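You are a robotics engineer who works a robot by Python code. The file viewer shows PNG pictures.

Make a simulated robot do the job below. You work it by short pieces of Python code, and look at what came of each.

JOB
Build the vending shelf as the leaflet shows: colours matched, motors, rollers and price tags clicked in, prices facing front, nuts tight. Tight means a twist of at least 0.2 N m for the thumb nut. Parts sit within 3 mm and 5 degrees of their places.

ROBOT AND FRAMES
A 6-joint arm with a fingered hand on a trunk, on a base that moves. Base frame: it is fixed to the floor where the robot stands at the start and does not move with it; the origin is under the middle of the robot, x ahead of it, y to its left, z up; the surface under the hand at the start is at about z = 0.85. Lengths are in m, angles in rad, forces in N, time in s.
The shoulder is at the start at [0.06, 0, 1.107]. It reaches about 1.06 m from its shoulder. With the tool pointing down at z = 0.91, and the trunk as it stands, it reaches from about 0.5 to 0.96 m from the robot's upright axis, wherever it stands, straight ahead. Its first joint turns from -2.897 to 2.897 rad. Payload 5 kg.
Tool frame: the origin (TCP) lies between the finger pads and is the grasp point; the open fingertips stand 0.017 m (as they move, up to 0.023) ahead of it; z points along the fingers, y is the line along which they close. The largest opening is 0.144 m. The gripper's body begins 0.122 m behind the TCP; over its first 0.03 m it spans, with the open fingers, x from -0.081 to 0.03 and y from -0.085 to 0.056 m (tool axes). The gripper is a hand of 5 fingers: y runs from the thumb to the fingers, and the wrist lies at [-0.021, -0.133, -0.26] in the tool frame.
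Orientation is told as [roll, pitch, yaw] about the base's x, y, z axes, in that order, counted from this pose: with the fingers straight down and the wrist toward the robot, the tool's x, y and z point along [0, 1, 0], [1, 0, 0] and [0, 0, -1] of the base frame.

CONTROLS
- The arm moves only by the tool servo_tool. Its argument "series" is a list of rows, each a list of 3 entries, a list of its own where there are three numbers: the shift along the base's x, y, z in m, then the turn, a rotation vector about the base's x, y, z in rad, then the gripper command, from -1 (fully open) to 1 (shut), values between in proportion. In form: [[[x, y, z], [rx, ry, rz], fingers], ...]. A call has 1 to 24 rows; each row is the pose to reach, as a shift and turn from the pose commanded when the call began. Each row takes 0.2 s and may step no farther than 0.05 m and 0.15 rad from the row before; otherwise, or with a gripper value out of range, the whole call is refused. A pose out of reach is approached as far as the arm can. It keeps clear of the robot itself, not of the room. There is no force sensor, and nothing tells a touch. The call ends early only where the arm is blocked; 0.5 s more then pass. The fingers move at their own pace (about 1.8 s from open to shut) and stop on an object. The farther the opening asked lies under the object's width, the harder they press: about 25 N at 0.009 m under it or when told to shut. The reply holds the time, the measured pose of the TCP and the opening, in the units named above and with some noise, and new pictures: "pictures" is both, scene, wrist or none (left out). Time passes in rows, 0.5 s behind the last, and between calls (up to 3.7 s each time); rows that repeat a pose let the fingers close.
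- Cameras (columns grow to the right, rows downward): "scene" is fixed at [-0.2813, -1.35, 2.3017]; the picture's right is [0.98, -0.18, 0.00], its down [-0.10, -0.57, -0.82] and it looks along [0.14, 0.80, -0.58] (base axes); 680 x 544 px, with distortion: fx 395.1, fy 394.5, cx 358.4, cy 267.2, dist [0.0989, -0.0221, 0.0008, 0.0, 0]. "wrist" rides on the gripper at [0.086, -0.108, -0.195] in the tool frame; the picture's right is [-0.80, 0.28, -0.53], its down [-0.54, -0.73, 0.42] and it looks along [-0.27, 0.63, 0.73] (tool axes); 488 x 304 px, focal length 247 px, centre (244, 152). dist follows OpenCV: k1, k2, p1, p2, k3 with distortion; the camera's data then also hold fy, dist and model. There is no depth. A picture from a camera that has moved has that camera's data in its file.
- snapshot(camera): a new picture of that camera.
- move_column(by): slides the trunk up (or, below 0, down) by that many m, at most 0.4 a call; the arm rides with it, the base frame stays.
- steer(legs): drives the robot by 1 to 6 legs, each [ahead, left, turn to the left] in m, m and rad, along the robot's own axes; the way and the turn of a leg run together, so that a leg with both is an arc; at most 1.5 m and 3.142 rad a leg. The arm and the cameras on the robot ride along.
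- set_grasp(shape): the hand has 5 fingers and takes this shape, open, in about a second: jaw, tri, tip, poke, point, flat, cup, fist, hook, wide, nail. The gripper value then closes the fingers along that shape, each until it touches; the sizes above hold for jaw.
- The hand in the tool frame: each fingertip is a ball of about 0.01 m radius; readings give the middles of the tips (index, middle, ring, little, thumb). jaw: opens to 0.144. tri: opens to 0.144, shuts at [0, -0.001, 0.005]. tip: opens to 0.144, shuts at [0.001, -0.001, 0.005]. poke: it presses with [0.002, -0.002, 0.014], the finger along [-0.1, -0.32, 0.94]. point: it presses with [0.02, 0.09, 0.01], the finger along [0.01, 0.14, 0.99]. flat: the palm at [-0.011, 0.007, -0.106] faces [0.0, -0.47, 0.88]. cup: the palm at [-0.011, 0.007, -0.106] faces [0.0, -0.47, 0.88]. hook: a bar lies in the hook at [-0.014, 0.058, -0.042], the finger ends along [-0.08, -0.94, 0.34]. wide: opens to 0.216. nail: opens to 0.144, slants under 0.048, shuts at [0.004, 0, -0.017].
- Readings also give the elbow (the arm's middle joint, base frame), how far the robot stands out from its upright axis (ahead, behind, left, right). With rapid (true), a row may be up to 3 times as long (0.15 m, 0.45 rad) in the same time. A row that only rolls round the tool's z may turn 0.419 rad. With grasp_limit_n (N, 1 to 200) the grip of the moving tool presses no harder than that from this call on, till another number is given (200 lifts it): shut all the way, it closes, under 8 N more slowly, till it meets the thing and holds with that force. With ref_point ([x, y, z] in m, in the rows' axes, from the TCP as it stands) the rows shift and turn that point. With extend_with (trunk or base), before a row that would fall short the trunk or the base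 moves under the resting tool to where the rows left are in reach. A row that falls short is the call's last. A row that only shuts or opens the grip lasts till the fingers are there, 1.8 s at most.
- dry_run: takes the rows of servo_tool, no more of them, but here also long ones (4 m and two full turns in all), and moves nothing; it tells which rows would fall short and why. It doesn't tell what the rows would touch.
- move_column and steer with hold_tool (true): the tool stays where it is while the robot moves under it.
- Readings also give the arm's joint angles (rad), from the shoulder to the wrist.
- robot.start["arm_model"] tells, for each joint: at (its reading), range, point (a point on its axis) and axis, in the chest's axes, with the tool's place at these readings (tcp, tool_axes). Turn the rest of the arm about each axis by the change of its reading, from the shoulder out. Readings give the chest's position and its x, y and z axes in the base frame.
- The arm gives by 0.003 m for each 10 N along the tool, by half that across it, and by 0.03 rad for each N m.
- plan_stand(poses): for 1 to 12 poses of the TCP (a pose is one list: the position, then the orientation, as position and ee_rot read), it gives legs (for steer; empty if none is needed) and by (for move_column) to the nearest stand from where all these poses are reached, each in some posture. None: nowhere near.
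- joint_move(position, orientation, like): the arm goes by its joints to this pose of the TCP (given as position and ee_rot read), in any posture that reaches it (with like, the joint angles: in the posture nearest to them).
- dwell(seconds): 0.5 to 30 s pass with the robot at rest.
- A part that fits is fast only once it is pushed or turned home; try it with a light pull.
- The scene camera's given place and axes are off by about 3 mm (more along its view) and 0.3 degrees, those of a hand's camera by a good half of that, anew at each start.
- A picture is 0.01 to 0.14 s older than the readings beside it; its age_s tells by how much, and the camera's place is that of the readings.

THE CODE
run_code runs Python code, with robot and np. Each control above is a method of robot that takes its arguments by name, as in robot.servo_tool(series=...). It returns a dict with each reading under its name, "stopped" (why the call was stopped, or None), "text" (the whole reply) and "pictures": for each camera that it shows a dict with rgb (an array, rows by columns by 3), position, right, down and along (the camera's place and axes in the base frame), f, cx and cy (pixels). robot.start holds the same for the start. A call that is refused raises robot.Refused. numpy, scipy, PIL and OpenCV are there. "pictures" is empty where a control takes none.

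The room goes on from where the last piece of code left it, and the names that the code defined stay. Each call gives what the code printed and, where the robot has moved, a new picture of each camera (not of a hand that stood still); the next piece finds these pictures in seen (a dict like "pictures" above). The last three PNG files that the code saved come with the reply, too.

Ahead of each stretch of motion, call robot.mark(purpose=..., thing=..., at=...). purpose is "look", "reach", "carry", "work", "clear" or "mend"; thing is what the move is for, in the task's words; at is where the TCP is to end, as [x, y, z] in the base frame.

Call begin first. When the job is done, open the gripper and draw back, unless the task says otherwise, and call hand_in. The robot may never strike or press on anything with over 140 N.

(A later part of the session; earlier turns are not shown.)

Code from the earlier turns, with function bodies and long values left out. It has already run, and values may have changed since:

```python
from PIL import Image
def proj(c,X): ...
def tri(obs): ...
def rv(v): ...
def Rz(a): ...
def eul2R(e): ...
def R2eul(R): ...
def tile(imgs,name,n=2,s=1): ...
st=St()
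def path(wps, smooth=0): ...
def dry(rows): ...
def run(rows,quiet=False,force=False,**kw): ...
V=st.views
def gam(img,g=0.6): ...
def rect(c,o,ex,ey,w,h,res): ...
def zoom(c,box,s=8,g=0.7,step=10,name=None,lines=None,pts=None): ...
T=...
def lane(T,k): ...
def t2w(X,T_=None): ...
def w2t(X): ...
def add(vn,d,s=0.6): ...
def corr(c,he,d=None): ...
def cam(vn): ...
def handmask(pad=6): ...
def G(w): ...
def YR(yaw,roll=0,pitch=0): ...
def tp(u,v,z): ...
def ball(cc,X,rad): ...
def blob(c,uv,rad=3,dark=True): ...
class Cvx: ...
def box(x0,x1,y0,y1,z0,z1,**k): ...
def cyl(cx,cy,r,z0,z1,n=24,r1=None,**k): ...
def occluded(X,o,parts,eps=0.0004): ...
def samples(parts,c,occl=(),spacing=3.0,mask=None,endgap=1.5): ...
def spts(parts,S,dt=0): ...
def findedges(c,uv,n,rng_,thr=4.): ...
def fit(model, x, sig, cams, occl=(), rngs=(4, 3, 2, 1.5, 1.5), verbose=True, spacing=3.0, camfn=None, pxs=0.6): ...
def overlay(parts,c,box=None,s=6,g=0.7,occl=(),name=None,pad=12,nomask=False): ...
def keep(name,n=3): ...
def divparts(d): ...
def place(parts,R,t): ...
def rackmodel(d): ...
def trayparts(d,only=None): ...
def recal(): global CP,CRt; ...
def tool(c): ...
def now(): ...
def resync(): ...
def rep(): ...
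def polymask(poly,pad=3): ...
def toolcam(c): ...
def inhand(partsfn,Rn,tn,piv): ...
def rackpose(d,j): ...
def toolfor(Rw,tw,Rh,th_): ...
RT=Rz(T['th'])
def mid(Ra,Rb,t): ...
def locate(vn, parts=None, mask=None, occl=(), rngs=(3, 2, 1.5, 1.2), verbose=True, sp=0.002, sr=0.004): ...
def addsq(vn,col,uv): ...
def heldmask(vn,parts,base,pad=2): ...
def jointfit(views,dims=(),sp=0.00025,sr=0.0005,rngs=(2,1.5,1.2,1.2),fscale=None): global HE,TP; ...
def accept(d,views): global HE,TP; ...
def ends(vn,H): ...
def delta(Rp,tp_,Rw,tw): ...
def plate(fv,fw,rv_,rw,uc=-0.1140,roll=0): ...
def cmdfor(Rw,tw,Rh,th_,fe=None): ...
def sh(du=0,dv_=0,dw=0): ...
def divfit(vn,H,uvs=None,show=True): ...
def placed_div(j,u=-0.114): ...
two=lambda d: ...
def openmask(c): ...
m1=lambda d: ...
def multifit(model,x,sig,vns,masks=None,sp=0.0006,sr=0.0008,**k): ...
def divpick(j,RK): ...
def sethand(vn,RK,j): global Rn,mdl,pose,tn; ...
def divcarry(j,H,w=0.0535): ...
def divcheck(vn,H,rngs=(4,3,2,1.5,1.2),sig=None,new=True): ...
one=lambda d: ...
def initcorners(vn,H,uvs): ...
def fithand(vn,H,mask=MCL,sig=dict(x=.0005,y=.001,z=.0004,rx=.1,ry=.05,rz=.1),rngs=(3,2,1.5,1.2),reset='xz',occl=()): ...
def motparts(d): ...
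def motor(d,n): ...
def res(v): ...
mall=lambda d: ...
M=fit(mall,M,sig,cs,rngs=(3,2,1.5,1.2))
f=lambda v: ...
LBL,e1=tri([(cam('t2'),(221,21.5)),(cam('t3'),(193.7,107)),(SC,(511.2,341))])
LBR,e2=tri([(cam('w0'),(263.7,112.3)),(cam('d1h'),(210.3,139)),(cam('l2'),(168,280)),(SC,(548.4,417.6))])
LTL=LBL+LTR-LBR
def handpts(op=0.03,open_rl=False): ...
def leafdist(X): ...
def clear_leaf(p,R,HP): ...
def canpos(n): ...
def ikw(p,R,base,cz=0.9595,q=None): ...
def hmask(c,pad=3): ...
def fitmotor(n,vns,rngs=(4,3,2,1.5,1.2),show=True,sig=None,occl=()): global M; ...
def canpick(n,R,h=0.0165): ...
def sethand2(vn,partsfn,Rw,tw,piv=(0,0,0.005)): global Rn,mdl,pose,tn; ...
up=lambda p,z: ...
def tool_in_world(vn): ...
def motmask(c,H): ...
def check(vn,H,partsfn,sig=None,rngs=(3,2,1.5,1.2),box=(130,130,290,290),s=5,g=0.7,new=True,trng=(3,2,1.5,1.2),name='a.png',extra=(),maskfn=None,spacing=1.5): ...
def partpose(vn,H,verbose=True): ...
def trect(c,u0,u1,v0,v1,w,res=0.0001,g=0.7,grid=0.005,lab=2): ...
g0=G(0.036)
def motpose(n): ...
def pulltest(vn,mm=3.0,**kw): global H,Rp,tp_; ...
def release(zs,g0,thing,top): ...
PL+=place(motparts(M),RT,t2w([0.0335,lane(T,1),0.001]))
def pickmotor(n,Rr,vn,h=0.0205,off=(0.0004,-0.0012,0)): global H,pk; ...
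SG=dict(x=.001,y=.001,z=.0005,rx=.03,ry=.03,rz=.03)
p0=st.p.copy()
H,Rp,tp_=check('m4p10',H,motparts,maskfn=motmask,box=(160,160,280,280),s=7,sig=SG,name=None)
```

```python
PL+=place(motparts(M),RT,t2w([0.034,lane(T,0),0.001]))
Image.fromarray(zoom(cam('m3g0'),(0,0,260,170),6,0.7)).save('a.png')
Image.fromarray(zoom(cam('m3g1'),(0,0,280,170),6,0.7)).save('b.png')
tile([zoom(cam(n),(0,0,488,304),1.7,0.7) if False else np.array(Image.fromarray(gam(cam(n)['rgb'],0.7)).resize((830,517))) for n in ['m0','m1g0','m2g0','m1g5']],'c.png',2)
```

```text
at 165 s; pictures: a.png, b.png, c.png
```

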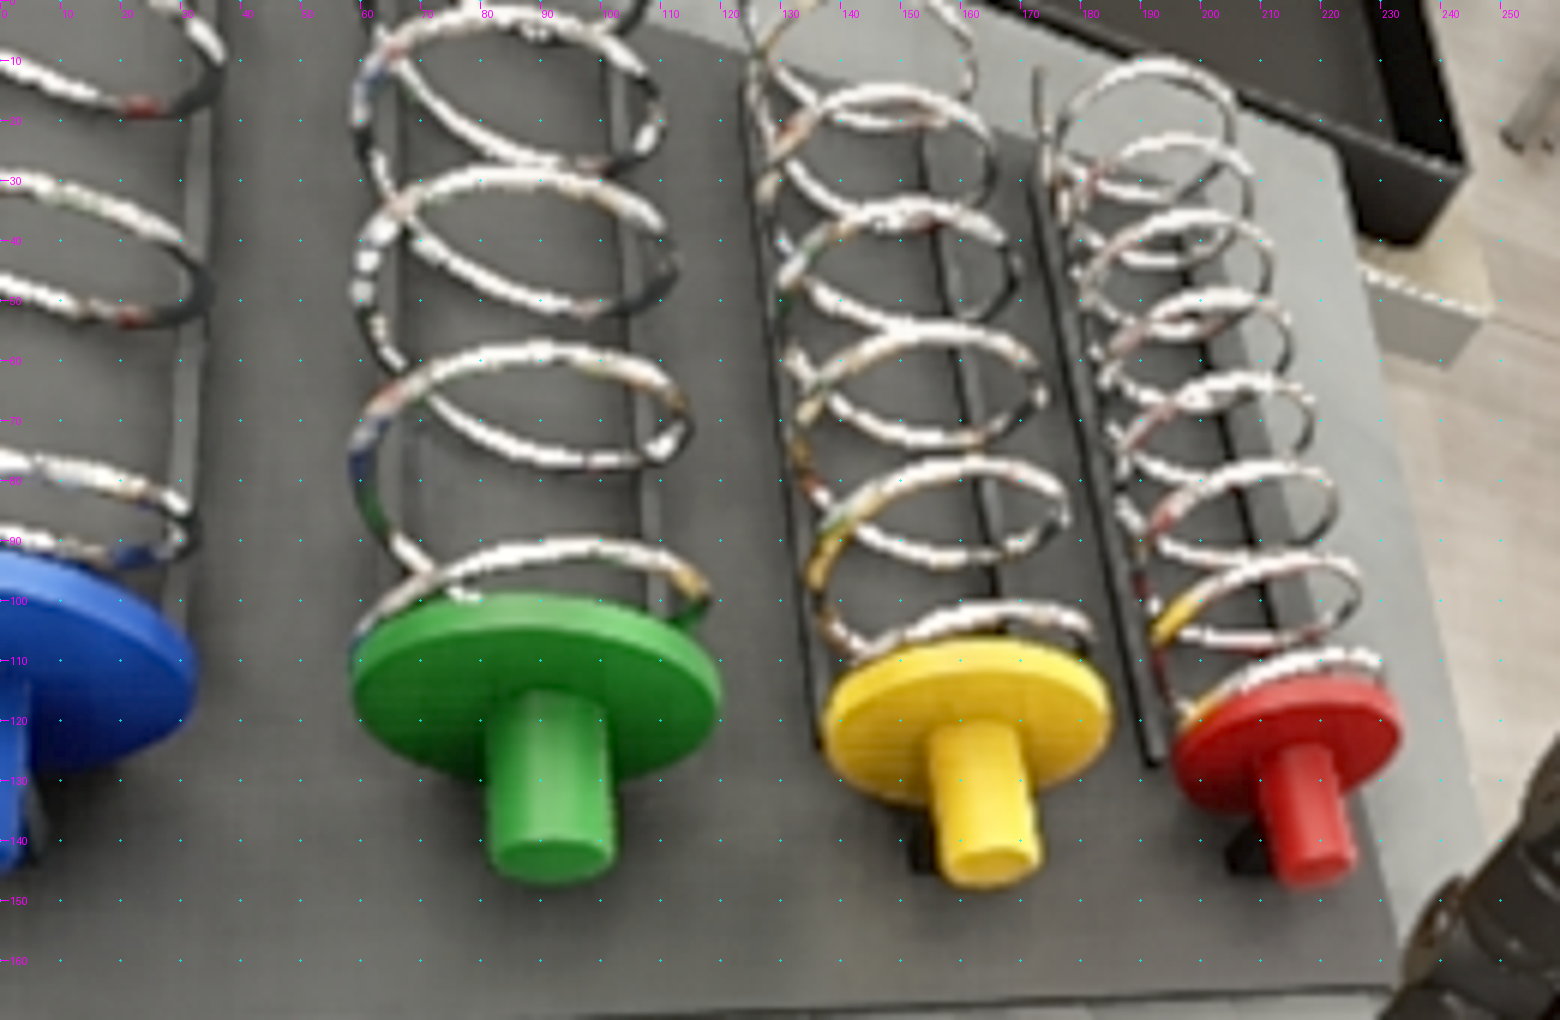

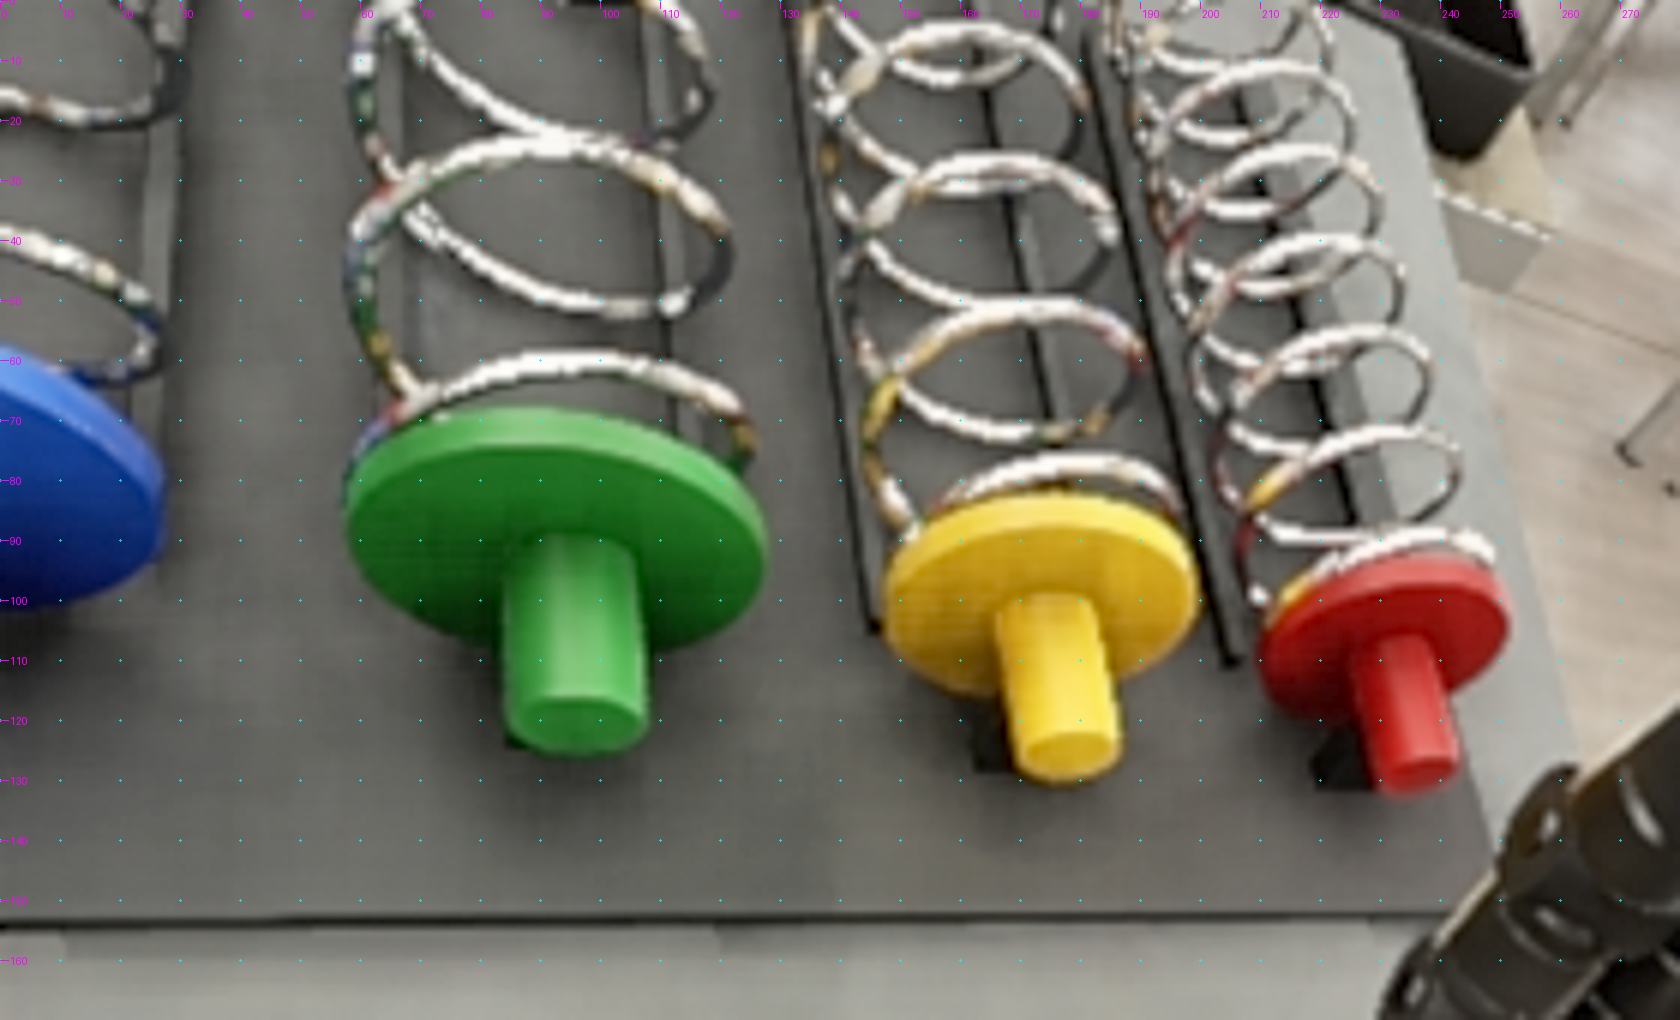

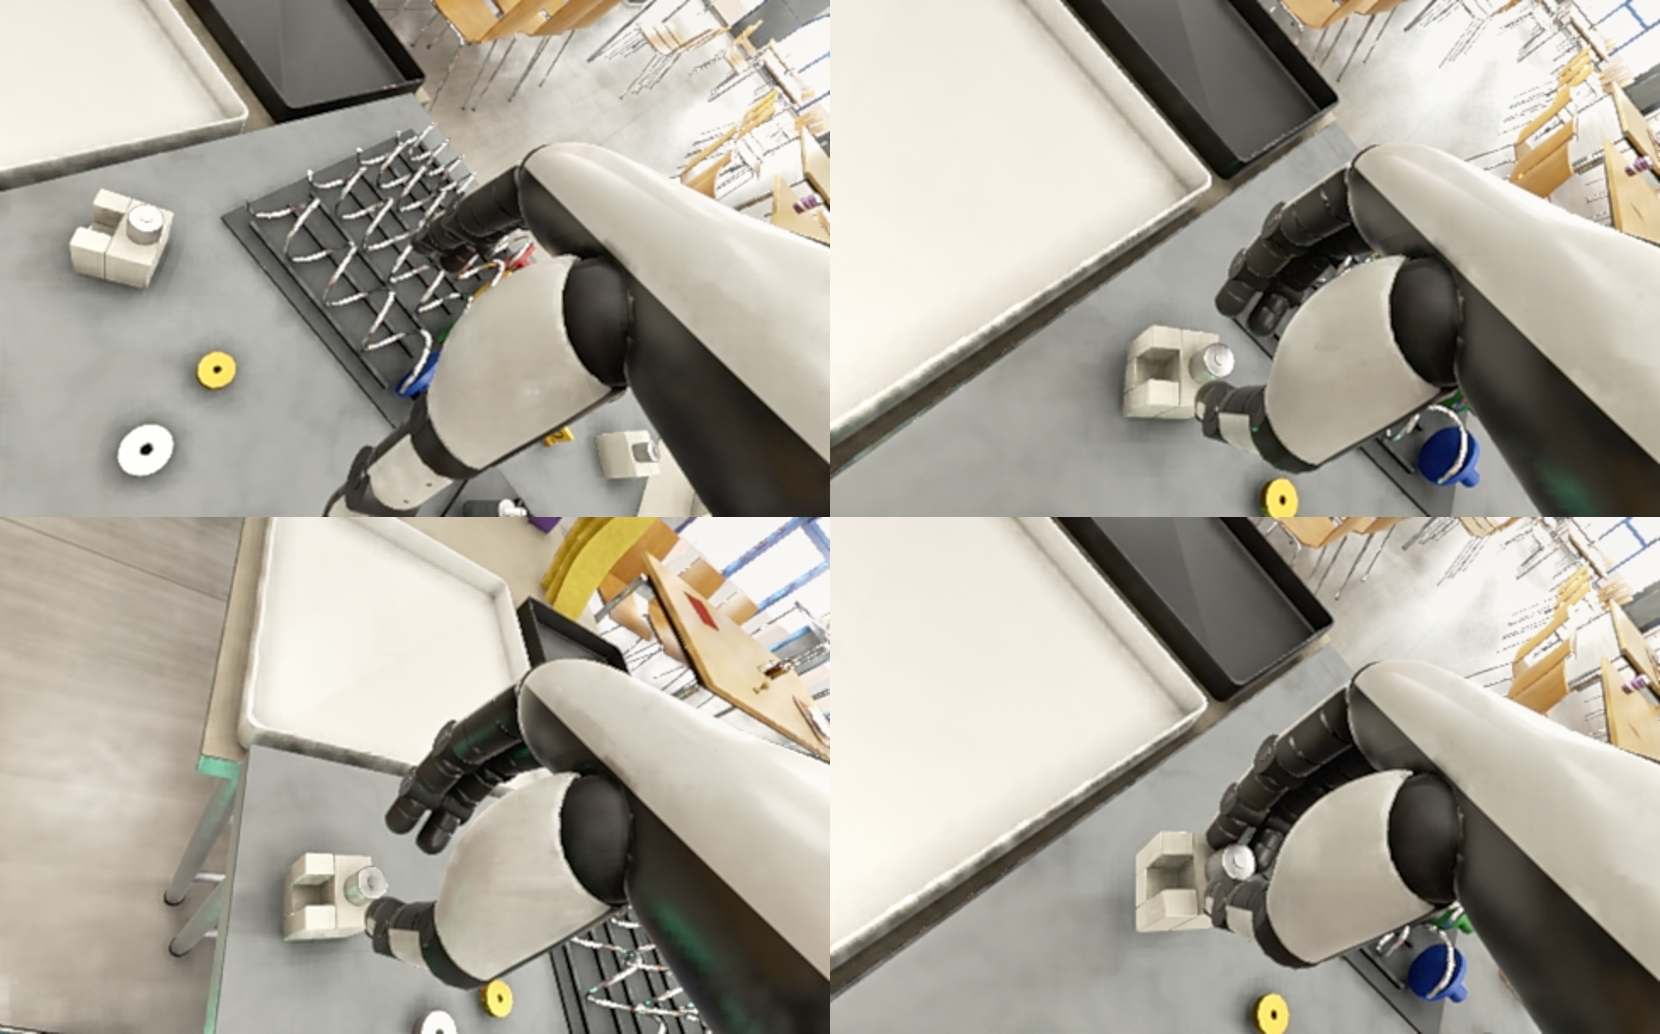

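```python
for n in ['l1','l2']: print(n,cam(n)['position'].round(3))
def leafrect(c,a0,a1,b0,b1,res=0.0002,g=1.0):
    a=(LBR-LBL);la=np.linalg.norm(a);a=a/la;b=LTL-LBL;lb=np.linalg.norm(b);b=b/lb
    return gam(rect(c,LBL+a*a0+b*(lb-b0),a,-b,a1-a0,b1-b0,res),g)
tile([leafrect(cam(n),0,0.42,0,0.3,0.0005) for n in ['l1','l2']],'a.png',2)
```

```text
l1 [ 0.501 -0.165  1.153]
l2 [ 0.468 -0.337  1.125]
at 165 s; pictures: a.png
```

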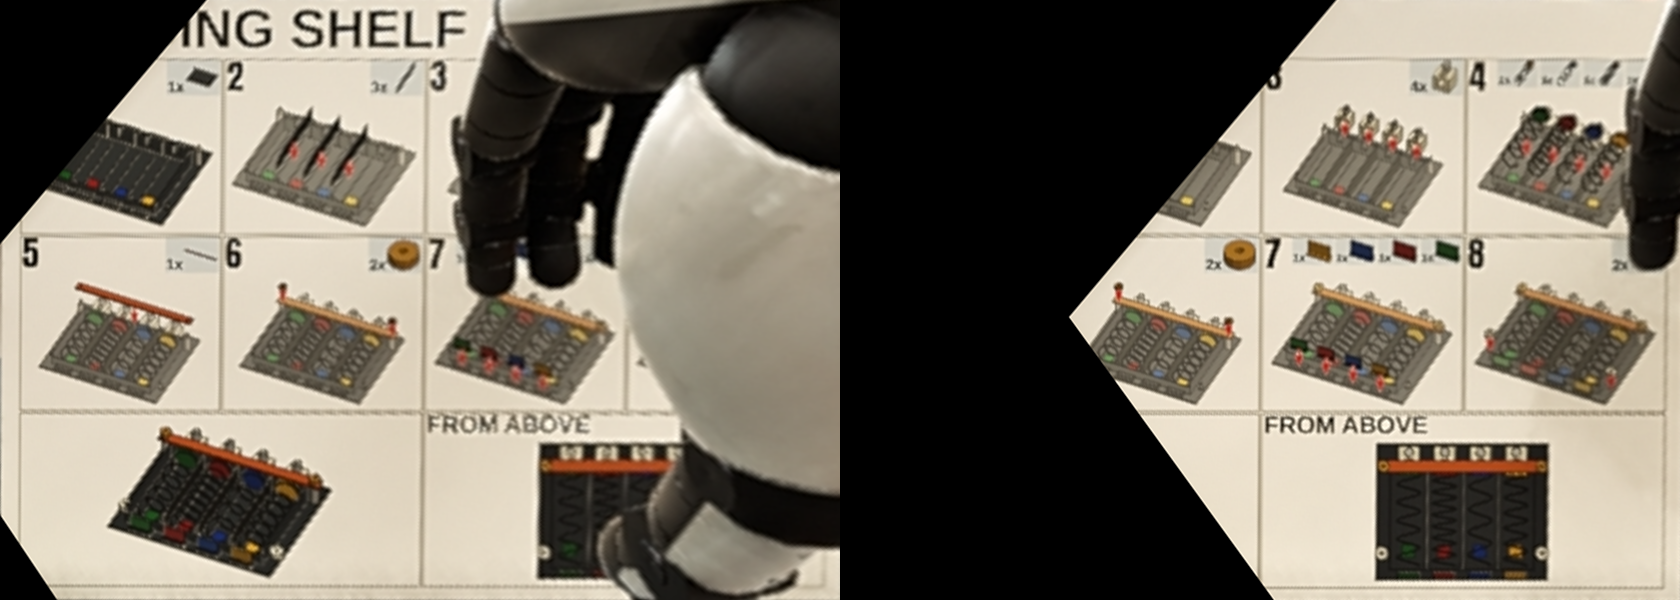

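```python
for nm,a,b in [('g',(91.5,143.5),(96,121)),('y',(165,144.5),(178,126)),('r',(218,144.5),(236,129))]:
    print(nm,tri([(cam('m3g0'),a),(cam('m3g1'),b)]))
tile([zoom(cam('m4g0'),(0,0,250,90),3,0.7),zoom(cam('m4g1'),(0,0,260,90),3,0.7),zoom(cam('m2p0'),(180,0,330,90),5,0.7),zoom(cam('m1p3'),(180,0,330,90),5,0.7)],'a.png',2)
```

```text
g (array([0.7096, 0.2163, 0.8795]), [array([-0.5, -0.1]), array([0.6, 0.1])])
y (array([0.7892, 0.2123, 0.876 ]), [array([-0.3, -0.2]), array([0.3, 0.2])])
r (array([0.8628, 0.2047, 0.8816]), [array([0.1, 0.1]), array([-0.1, -0.2])])
at 165 s; pictures: a.png
```

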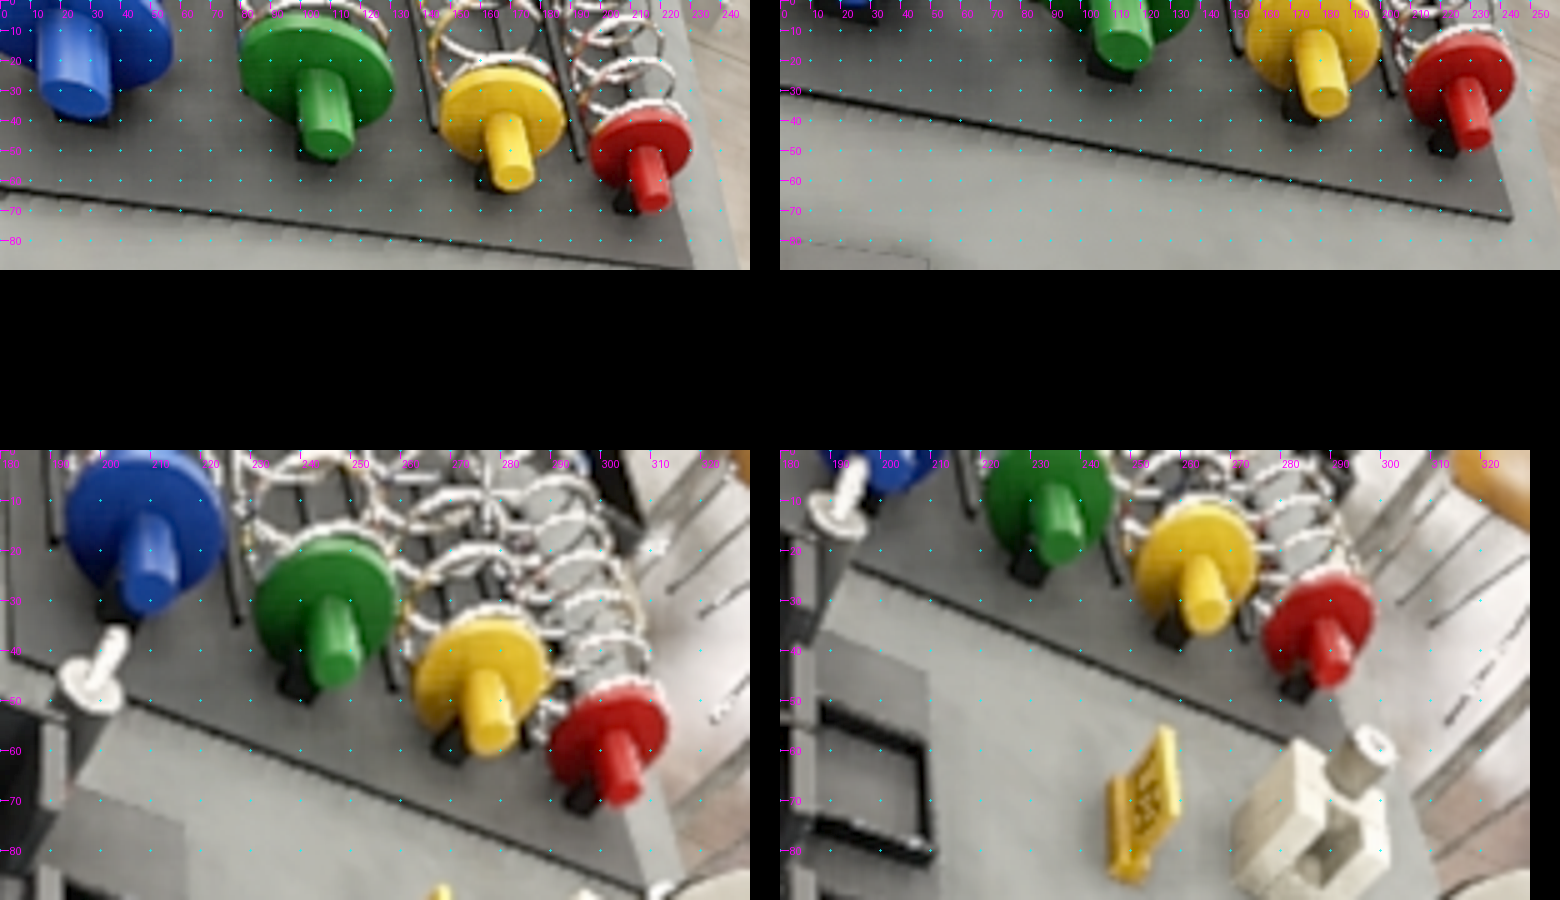

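```python
RYX=rv(np.array([0,np.pi/2,0]))   # cyl z -> local x
def hubparts(d): return place([cyl(0,0,d['dr'],-d['dt'],0,24),cyl(0,0,d['sr'],0,d['sl'],16)],RYX,[0,0,0])
def sppose(d,n): return Rz(d[n+'a']),np.array([d[n+'x'],d[n+'y'],d['z']])
def hubs(d,ns='bgyr'):
    out=[]
    for n in ns: out+=place(hubparts(d),*sppose(d,n))
    return out
ends={}
for nm,obs in dict(b=[('m4g0',(25,33.5)),('m2p0',(209.5,28.5))],g=[('m3g0',(91.5,143.5)),('m3g1',(96,121)),('m4g0',(109.5,48)),('m2p0',(247,43.5))],y=[('m3g0',(165,144.5)),('m3g1',(178,126)),('m4g0',(171.5,59)),('m2p0',(278,57.5))],r=[('m3g0',(218,144.5)),('m3g1',(236,129)),('m4g0',(218,66.5)),('m2p0',(304.5,68))]).items():
    X,e=tri([(cam(v),uv) for v,uv in obs]); ends[nm]=X; print(nm,X,e)
S=dict(dr=0.027,dt=0.006,sr=0.009,sl=0.026,z=0.879)
for n in 'bgyr':
    a=-np.pi/2-0.07; S[n+'a']=a; S[n+'x'],S[n+'y']=ends[n][:2]-0.026*np.array([np.cos(a),np.sin(a)])
vs=['m3g0','m3g1','m4g0','m4g1','m2p0','m1p3']
cs=[cam(v) for v in vs]
sig=dict(dr=.003,dt=.002,sr=.002,sl=.004,z=.004); sig.update({n+k:s for n in 'bgyr' for k,s in (('x',.004),('y',.004),('a',.05))})
S=fit(hubs,S,sig,cs,rngs=(5,4,3,2,1.5,1.2),spacing=2)
tile([overlay(hubs(S),cam('m3g0'),(0,80,250,160),4,nomask=True),overlay(hubs(S),cam('m4g0'),(0,0,250,80),4,nomask=True),overlay(hubs(S),cam('m2p0'),(180,0,330,80),6,nomask=True)],'a.png',1)
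```

```text
b [0.6324 0.2224 0.8805] [array([0.5, 0.6]), array([-0.1, -0.4])]
g [0.709  0.215  0.8831] [array([-0.8, -0.5]), array([ 0.3, -0.7]), array([-0.2,  0.8]), array([0.4, 0.2])]
y [0.7867 0.2101 0.8818] [array([-0.5, -0.6]), array([ 0.4, -0.7]), array([-0.5,  1.1]), array([0.4, 0. ])]
r [0.861  0.2041 0.8844] [array([ 0.1, -0.3]), array([ 0. , -0.8]), array([-0.8,  1. ]), array([ 0.5, -0. ])]
n [297, 352, 284, 183, 228, 181] med res 0.38 dr=28.2(0.1) dt=0.0(0.1) sr=9.2(0.0) sl=29.2(0.1) z=882.8(0.2) bx=634.4(0.1) by=249.5(0.2) ba=-1648.9(6.8) gx=711.5(0.1) gy=243.9(0.1) ga=-1641.9(4.1) yx=788.9(0.1) yy=238.1(0.2) ya=-1649.9(5.5) rx=864.9(0.2) ry=232.5(0.2) ra=-1632.2(6.6)
at 165 s; pictures: a.png
```

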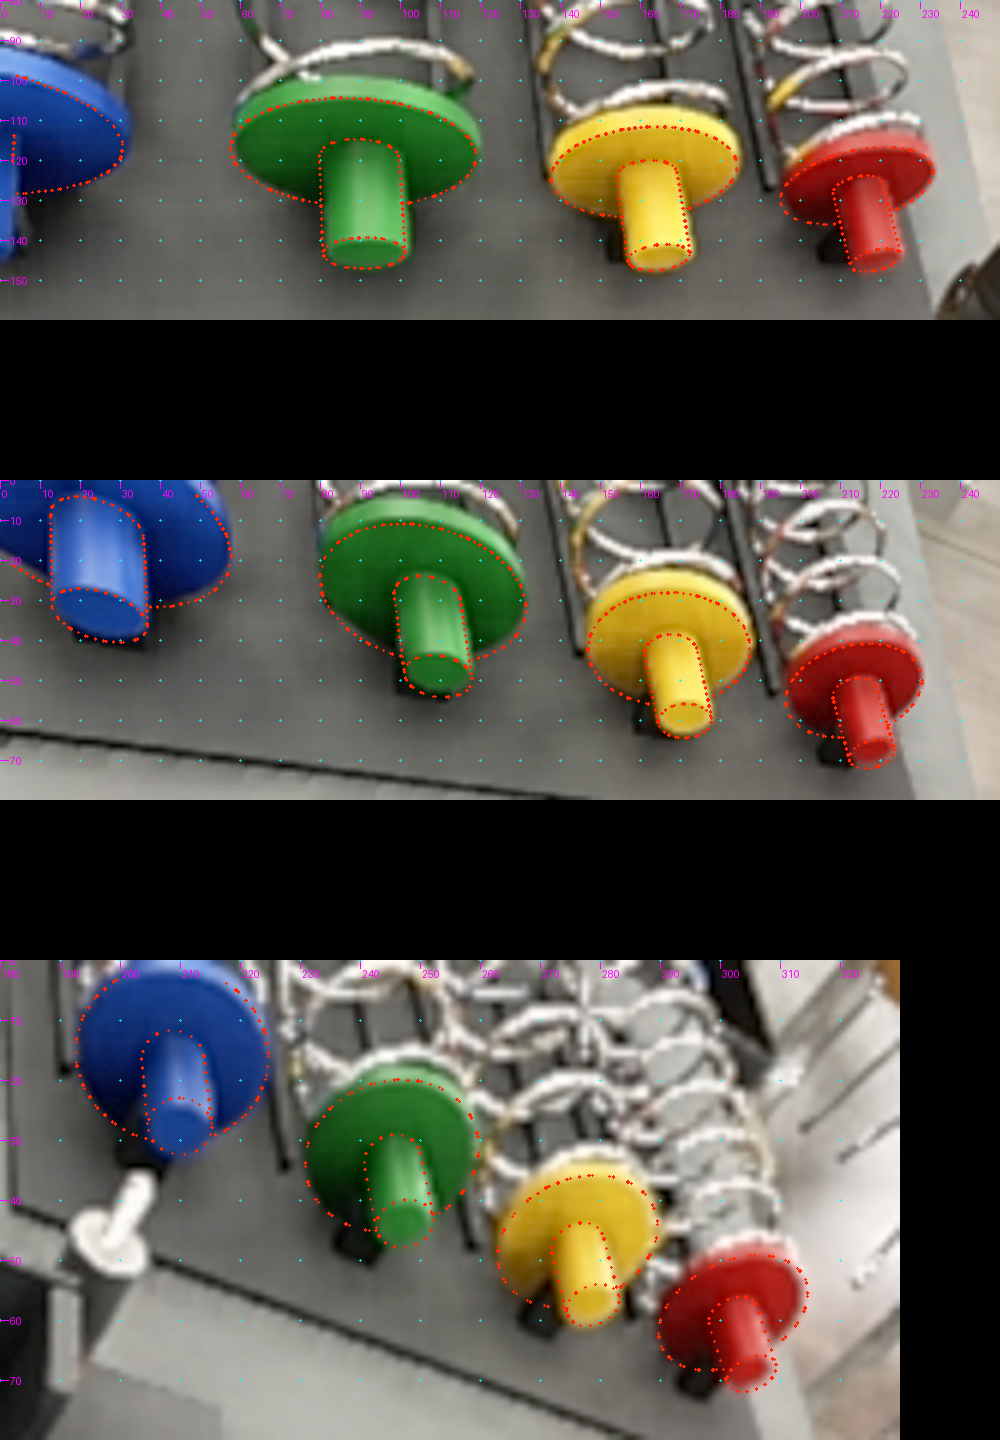

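```python
from scipy import ndimage as ndi, optimize as opt
S['dt']=0.0058
S=fit(hubs,S,{**{k:v/4 for k,v in sig.items()},'dt':0.001},cs,rngs=(1.5,1.2,1.2),spacing=2)
def helix(x0,p,R=0.026,L=0.21,n=400,th0=0):
    th=np.linspace(th0,(L-x0)/p*2*np.pi,n); return np.stack([-x0-p*th/2/np.pi,-R*np.cos(th),R*np.sin(th)],1)
def ridge(c,s=0.9):
    g=c['rgb'].astype(float).min(2); return ndi.gaussian_filter(g,s*0.6)-ndi.gaussian_filter(g,s*3)
def score(X,c,rd,m=None):
    uv=proj(c,X)-0.5; d=(X-c['position'])@np.array(c['along'])
    ok=(uv[:,0]>0)&(uv[:,0]<486)&(uv[:,1]>0)&(uv[:,1]<302)&(d>0.02)
    if m is not None: ok[ok]&=m[uv[ok,1].astype(int),uv[ok,0].astype(int)]==0
    return ndi.map_coordinates(rd,[uv[ok,1],uv[ok,0]],order=1).sum(),ok.sum()
hv=['m3g0','m3g1','m0','m4g0','m2g0','m2g1']; HC=[cam(v) for v in hv]; RD_=[ridge(c) for c in HC]; HM=[hmask(c,2) for c in HC]
print(HM[0].mean(),HM[0][200,400],HM[0][10,10])
HX={}
for n in 'bgyr':
    Rw,tw=sppose(S,n); best=[]
    for p in np.arange(0.024,0.06,0.0005):
        for x0 in np.arange(0.0,0.012,0.002):
            X=helix(x0,p)@Rw.T+tw; s=[score(X,c,r,m) for c,r,m in zip(HC,RD_,HM)]
            best.append((sum(a for a,b in s)/sum(b for a,b in s),p,x0))
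    best.sort(reverse=True); print(n,np.round(best[:3],4)); HX[n]=best[0][1:]
X=np.concatenate([helix(HX[n][1],HX[n][0],n=250)@sppose(S,n)[0].T+sppose(S,n)[1] for n in 'bgyr'])
tile([zoom(cam('m3g0'),(0,0,260,150),5,pts=X),zoom(cam('m0'),(120,60,330,250),5,pts=X)],'a.png',1)
```

```text
n [308, 365, 278, 185, 236, 187] med res 0.37 dr=28.2(0.1) dt=6.8(0.1) sr=9.2(0.0) sl=29.4(0.1) z=882.8(0.1) bx=634.4(0.1) by=249.4(0.2) ba=-1647.9(5.7) gx=711.6(0.1) gy=243.9(0.1) ga=-1641.5(3.8) yx=789.1(0.1) yy=238.1(0.1) ya=-1649.8(5.0) rx=865.0(0.2) ry=232.6(0.2) ra=-1631.6(5.9)
0.2850854723899914 1 0
b [[33.416   0.0545  0.006 ]
 [30.1932  0.0535  0.008 ]
 [28.4069  0.055   0.006 ]]
g [[33.9546  0.043   0.008 ]
 [30.461   0.0435  0.006 ]
 [29.4555  0.044   0.006 ]]
y [[28.6146  0.036   0.008 ]
 [25.5755  0.0365  0.006 ]
 [24.9988  0.0355  0.01  ]]
r [[17.8913  0.027   0.008 ]
 [16.2471  0.0275  0.006 ]
 [14.0894  0.0265  0.01  ]]
at 165 s; pictures: a.png
```

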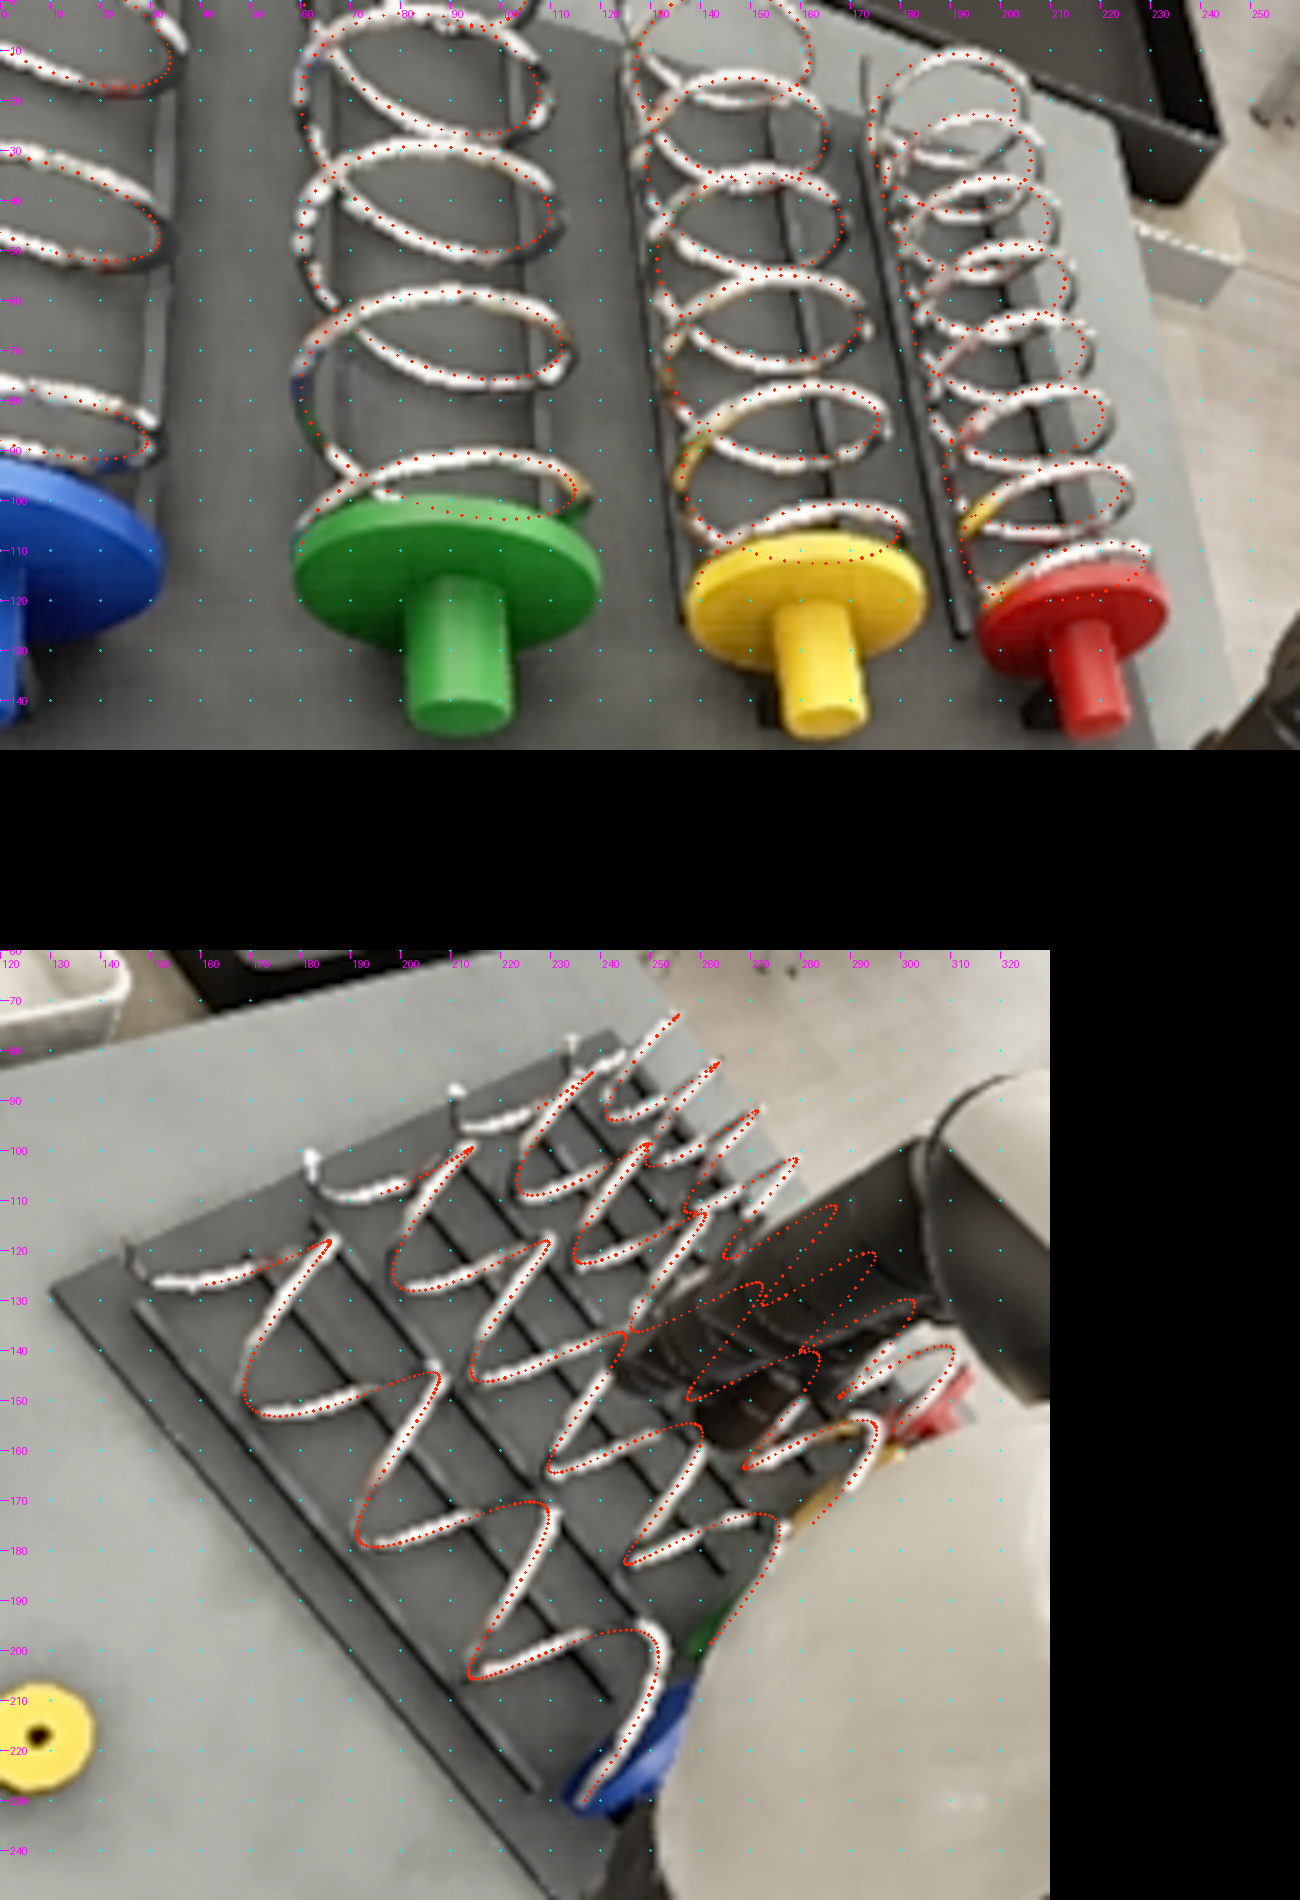

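```python
PITCH=dict(b=0.054,g=0.0432,y=0.036,r=0.027); LANE=dict(g=0,r=1,b=2,y=3); X0=0.0075; HR=0.0265
def hel(n,N=400,x0=None,R=None): 
    x0=X0 if x0 is None else x0
    return helix(x0,PITCH[n],HR if R is None else R,x0+0.216,N)
# refine helix radius / start and each spiral's yaw
def obj(v):
    t=0
    for i,n in enumerate('bgyr'):
        Rw,tw=Rz(S[n+'a']+v[2+i]*0.01),sppose(S,n)[1]
        X=hel(n,500,v[0]*0.001,v[1]*0.001)@Rw.T+tw
        t+=sum(score(X,c,r,m)[0] for c,r,m in zip(HC,RD_,HM))
    return -t/1e4
o=opt.minimize(obj,[7.5,26.5,0,0,0,0],method='Powell'); print(o.x,[round(S[n+'a']+o.x[2+i]*0.01,4) for i,n in enumerate('bgyr')])
def griplocal(n,k0,k1,lean=0,depth=0.003,yaw=0):
    # tool pose in the spiral's frame; lean>0 tips the hand toward local -y
    p=PITCH[n]; th=np.pi/2-lean
    xs=[-X0-p*(k+th/2/np.pi) for k in (k0,k1)]
    Rl=rv(np.array([lean,0,0]))@eul2R([0,0,yaw])
    c=np.array([np.mean(xs),0,0])-Rl[:,2]*(HR-depth)      # middle between the tips
    return c-Rl@np.array([0,0,0.005]),Rl,abs(xs[0]-xs[1])+0.0034
GR=dict(b=(1,2),g=(1,2),y=(1,2),r=(1,3))
for n in 'bgyr':
  for lean in [0,0.2,0.35]:
    pl_,Rl,wd=griplocal(n,*GR[n],lean); Rw,tw=sppose(S,n)
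    pk,Rk=Rw@pl_+tw,Rw@Rl; pp,Rpp=t2w(pl_+[-0.002,lane(T,LANE[n]),0.029]),RT@Rl
    r1=dry([(up(st.p,1.0),st.R,0),(up(pk,pk[2]+0.07),Rk,0),(pk,Rk,0)])
    r2=dry([(up(st.p,1.0),st.R,0),(up(pp,pp[2]+0.09),Rpp,0),(pp,Rpp,0)])
    print(n,lean,pk.round(3),r1,pp.round(3),r2)
```

```text
[ 7.469  26.4937 -1.048  -0.3844  0.8221 -0.3035] [np.float64(-1.6584), np.float64(-1.6454), np.float64(-1.6416), np.float64(-1.6346)]
b 0 [0.642 0.351 0.911] True [ 0.439 -0.08   0.918] True
b 0.2 [0.637 0.35  0.911] True [ 0.44  -0.086  0.917] True
b 0.35 [0.632 0.349 0.91 ] True [ 0.441 -0.09   0.916] True
g 0 [0.717 0.327 0.911] True [0.483 0.085 0.918] True
g 0.2 [0.712 0.326 0.911] True [0.483 0.08  0.917] True
g 0.35 [0.708 0.325 0.91 ] True [0.484 0.075 0.916] True
DRY: would fall short: row 2, 3 (row 2: joint 5 at its end (1 is at the shoulder); short by 0.065 m and 0.017 rad; the last pose is in reach with the trunk moved by 0.15 m; with extend_with the robot looks for a place from which the rows are in reach)
fingertips at the last pose, as now bent (base frame): [[0.807, 0.294, 0.907], [0.783, 0.292, 0.907], [0.76, 0.316, 1.005], [0.744, 0.319, 1.012], [0.797, 0.326, 0.908]]
y 0 [0.795 0.308 0.911] False [ 0.458 -0.169  0.918] True
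y 0.2 [0.789 0.308 0.911] True [ 0.459 -0.175  0.917] True
y 0.35 [0.785 0.307 0.91 ] True [ 0.459 -0.179  0.916] True
DRY: would fall short: row 2, 3 (row 2: the arm is stretched; short by 0.141 m and 0.052 rad; no clear posture reaches the last pose from here; it does with the base 0.2 m ahead and 0.0 to the left; with extend_with the robot looks for a place from which the rows are in reach)
fingertips at the last pose, as now bent (base frame): [[0.882, 0.286, 0.907], [0.857, 0.284, 0.907], [0.835, 0.307, 1.005], [0.818, 0.31, 1.012], [0.872, 0.318, 0.908]]
r 0 [0.869 0.301 0.911] False [ 0.485 -0.001  0.918] True
DRY: would fall short: row 2, 3 (row 2: the arm is stretched; short by 0.085 m and 0.07 rad; no clear posture reaches the last pose from here; it does with the base 0.1 m ahead and 0.0 to the left; it does with the tool turned by [0.332, -0.384, 0.07] rad about the base axes; with extend_with the robot looks for a place from which the rows are in reach)
fingertips at the last pose, as now bent (base frame): [[0.877, 0.286, 0.909], [0.853, 0.283, 0.904], [0.811, 0.308, 0.995], [0.794, 0.311, 0.999], [0.867, 0.317, 0.908]]
r 0.2 [0.863 0.3   0.911] False [ 0.485 -0.007  0.917] True
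DRY: would fall short: row 2, 3 (row 2: the arm is stretched; short by 0.025 m and 0.035 rad; another posture of the arm reaches the last pose; with extend_with the robot looks for a place from which the rows are in reach)
fingertips at the last pose, as now bent (base frame): [[0.873, 0.285, 0.91], [0.85, 0.283, 0.901], [0.795, 0.308, 0.985], [0.777, 0.311, 0.986], [0.863, 0.317, 0.906]]
r 0.35 [0.859 0.3   0.91 ] False [ 0.485 -0.011  0.916] True
at 165 s; pictures: scene, wrist
```

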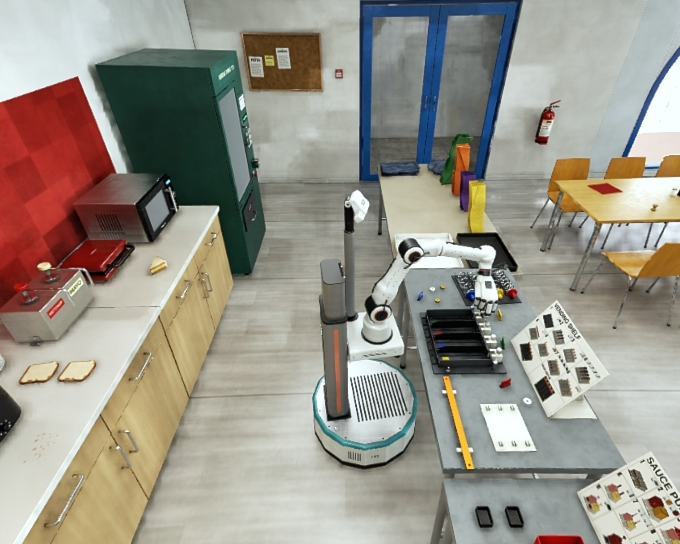

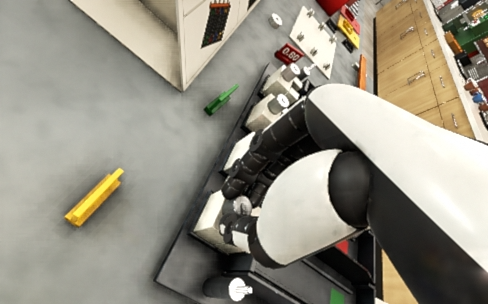

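```python
for i,n in enumerate('bgyr'): S[n+'a']+=o.x[2+i]*0.01
for v in ['m0','m1g0','m2g0','m2g1']: print(v,V[v].get('tips'))
n='g'; al=np.arctan(PITCH[n]/2/np.pi/HR); print(al)
pl_,Rl,wd=griplocal(n,*GR[n],0,0.005,0.6*al); Rw,tw=sppose(S,n); pk,Rk=Rw@pl_+tw,Rw@Rl; print(pk,R2eul(Rk),wd)
g1=G(wd+0.014)
zs=t2w([0,0,0.0657])[2]
release(zs,g0,'motor',0.975)
robot.mark(purpose='reach',thing='green spiral',at=list(map(float,pk)))
pl=up(st.p,0.97)
rows=path([(pl,None,g0,0.025),(up(pk,0.97)*0.85+pl*0.15,Rk,g1,0.045),(pk+[0,0,0.04],Rk,g1,0.025)],smooth=1)
run(rows)
keep('s1g0'); print(st.r['fingertips']); rep()
X=np.concatenate([hel(k,250)@sppose(S,k)[0].T+sppose(S,k)[1] for k in 'bgyr'])
zoom(cam('s1g0'),(80,80,330,304),5,pts=X,name='a.png');
```

```text
m0 [[0.0118, 0.08, 0.0054], [-0.0131, 0.0821, 0.0052], [-0.0356, -0.0097, -0.0784], [-0.0513, -0.0118, -0.0867], [0.0, -0.0839, 0.0032]]
m1g0 [[0.0119, 0.0291, 0.0053], [-0.0117, 0.0291, 0.0057], [-0.0347, -0.0104, -0.0786], [-0.0508, -0.0106, -0.0881], [0.0002, -0.0296, 0.0043]]
m2g0 [[0.0119, 0.0287, 0.007], [-0.0125, 0.028, 0.0048], [-0.0358, -0.0102, -0.0783], [-0.0515, -0.012, -0.0876], [0.0004, -0.0303, 0.0043]]
m2g1 [[0.0123, 0.0148, 0.0061], [-0.0121, 0.0183, 0.0061], [-0.0359, -0.0098, -0.0835], [-0.0514, -0.0109, -0.0928], [-0.0005, -0.018, 0.0045]]
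0.25385523870870536
[0.7178 0.3268 0.9093] [ 0.     0.    -1.493] 0.04660000000000001
t 167.0 pos [0.6178, 0.0636, 0.9256] err mm [ 2.7 -1.9 -0.4] rot err [ 0.     0.003 -0.   ] w 0.0368 stopped None
t 170.1 pos [0.7195, 0.3262, 0.9501] err mm [ 1.7 -0.6  0.8] rot err [-0.001  0.003  0.   ] w 0.0588 stopped None
[[0.0115, 0.0402, 0.0058], [-0.0124, 0.04, 0.0041], [-0.0359, -0.0099, -0.0779], [-0.0519, -0.0106, -0.088], [-0.0002, -0.0411, 0.003]]
tool tray-frame [114.5 400.2  87.9] eul [-0.0019 -0.001  -1.3504] | err [ 1.4  0.1 -1.2] [-0.0014  0.0017 -0.0012] w 0.0588
at 170 s; pictures: scene, wrist, a.png
```

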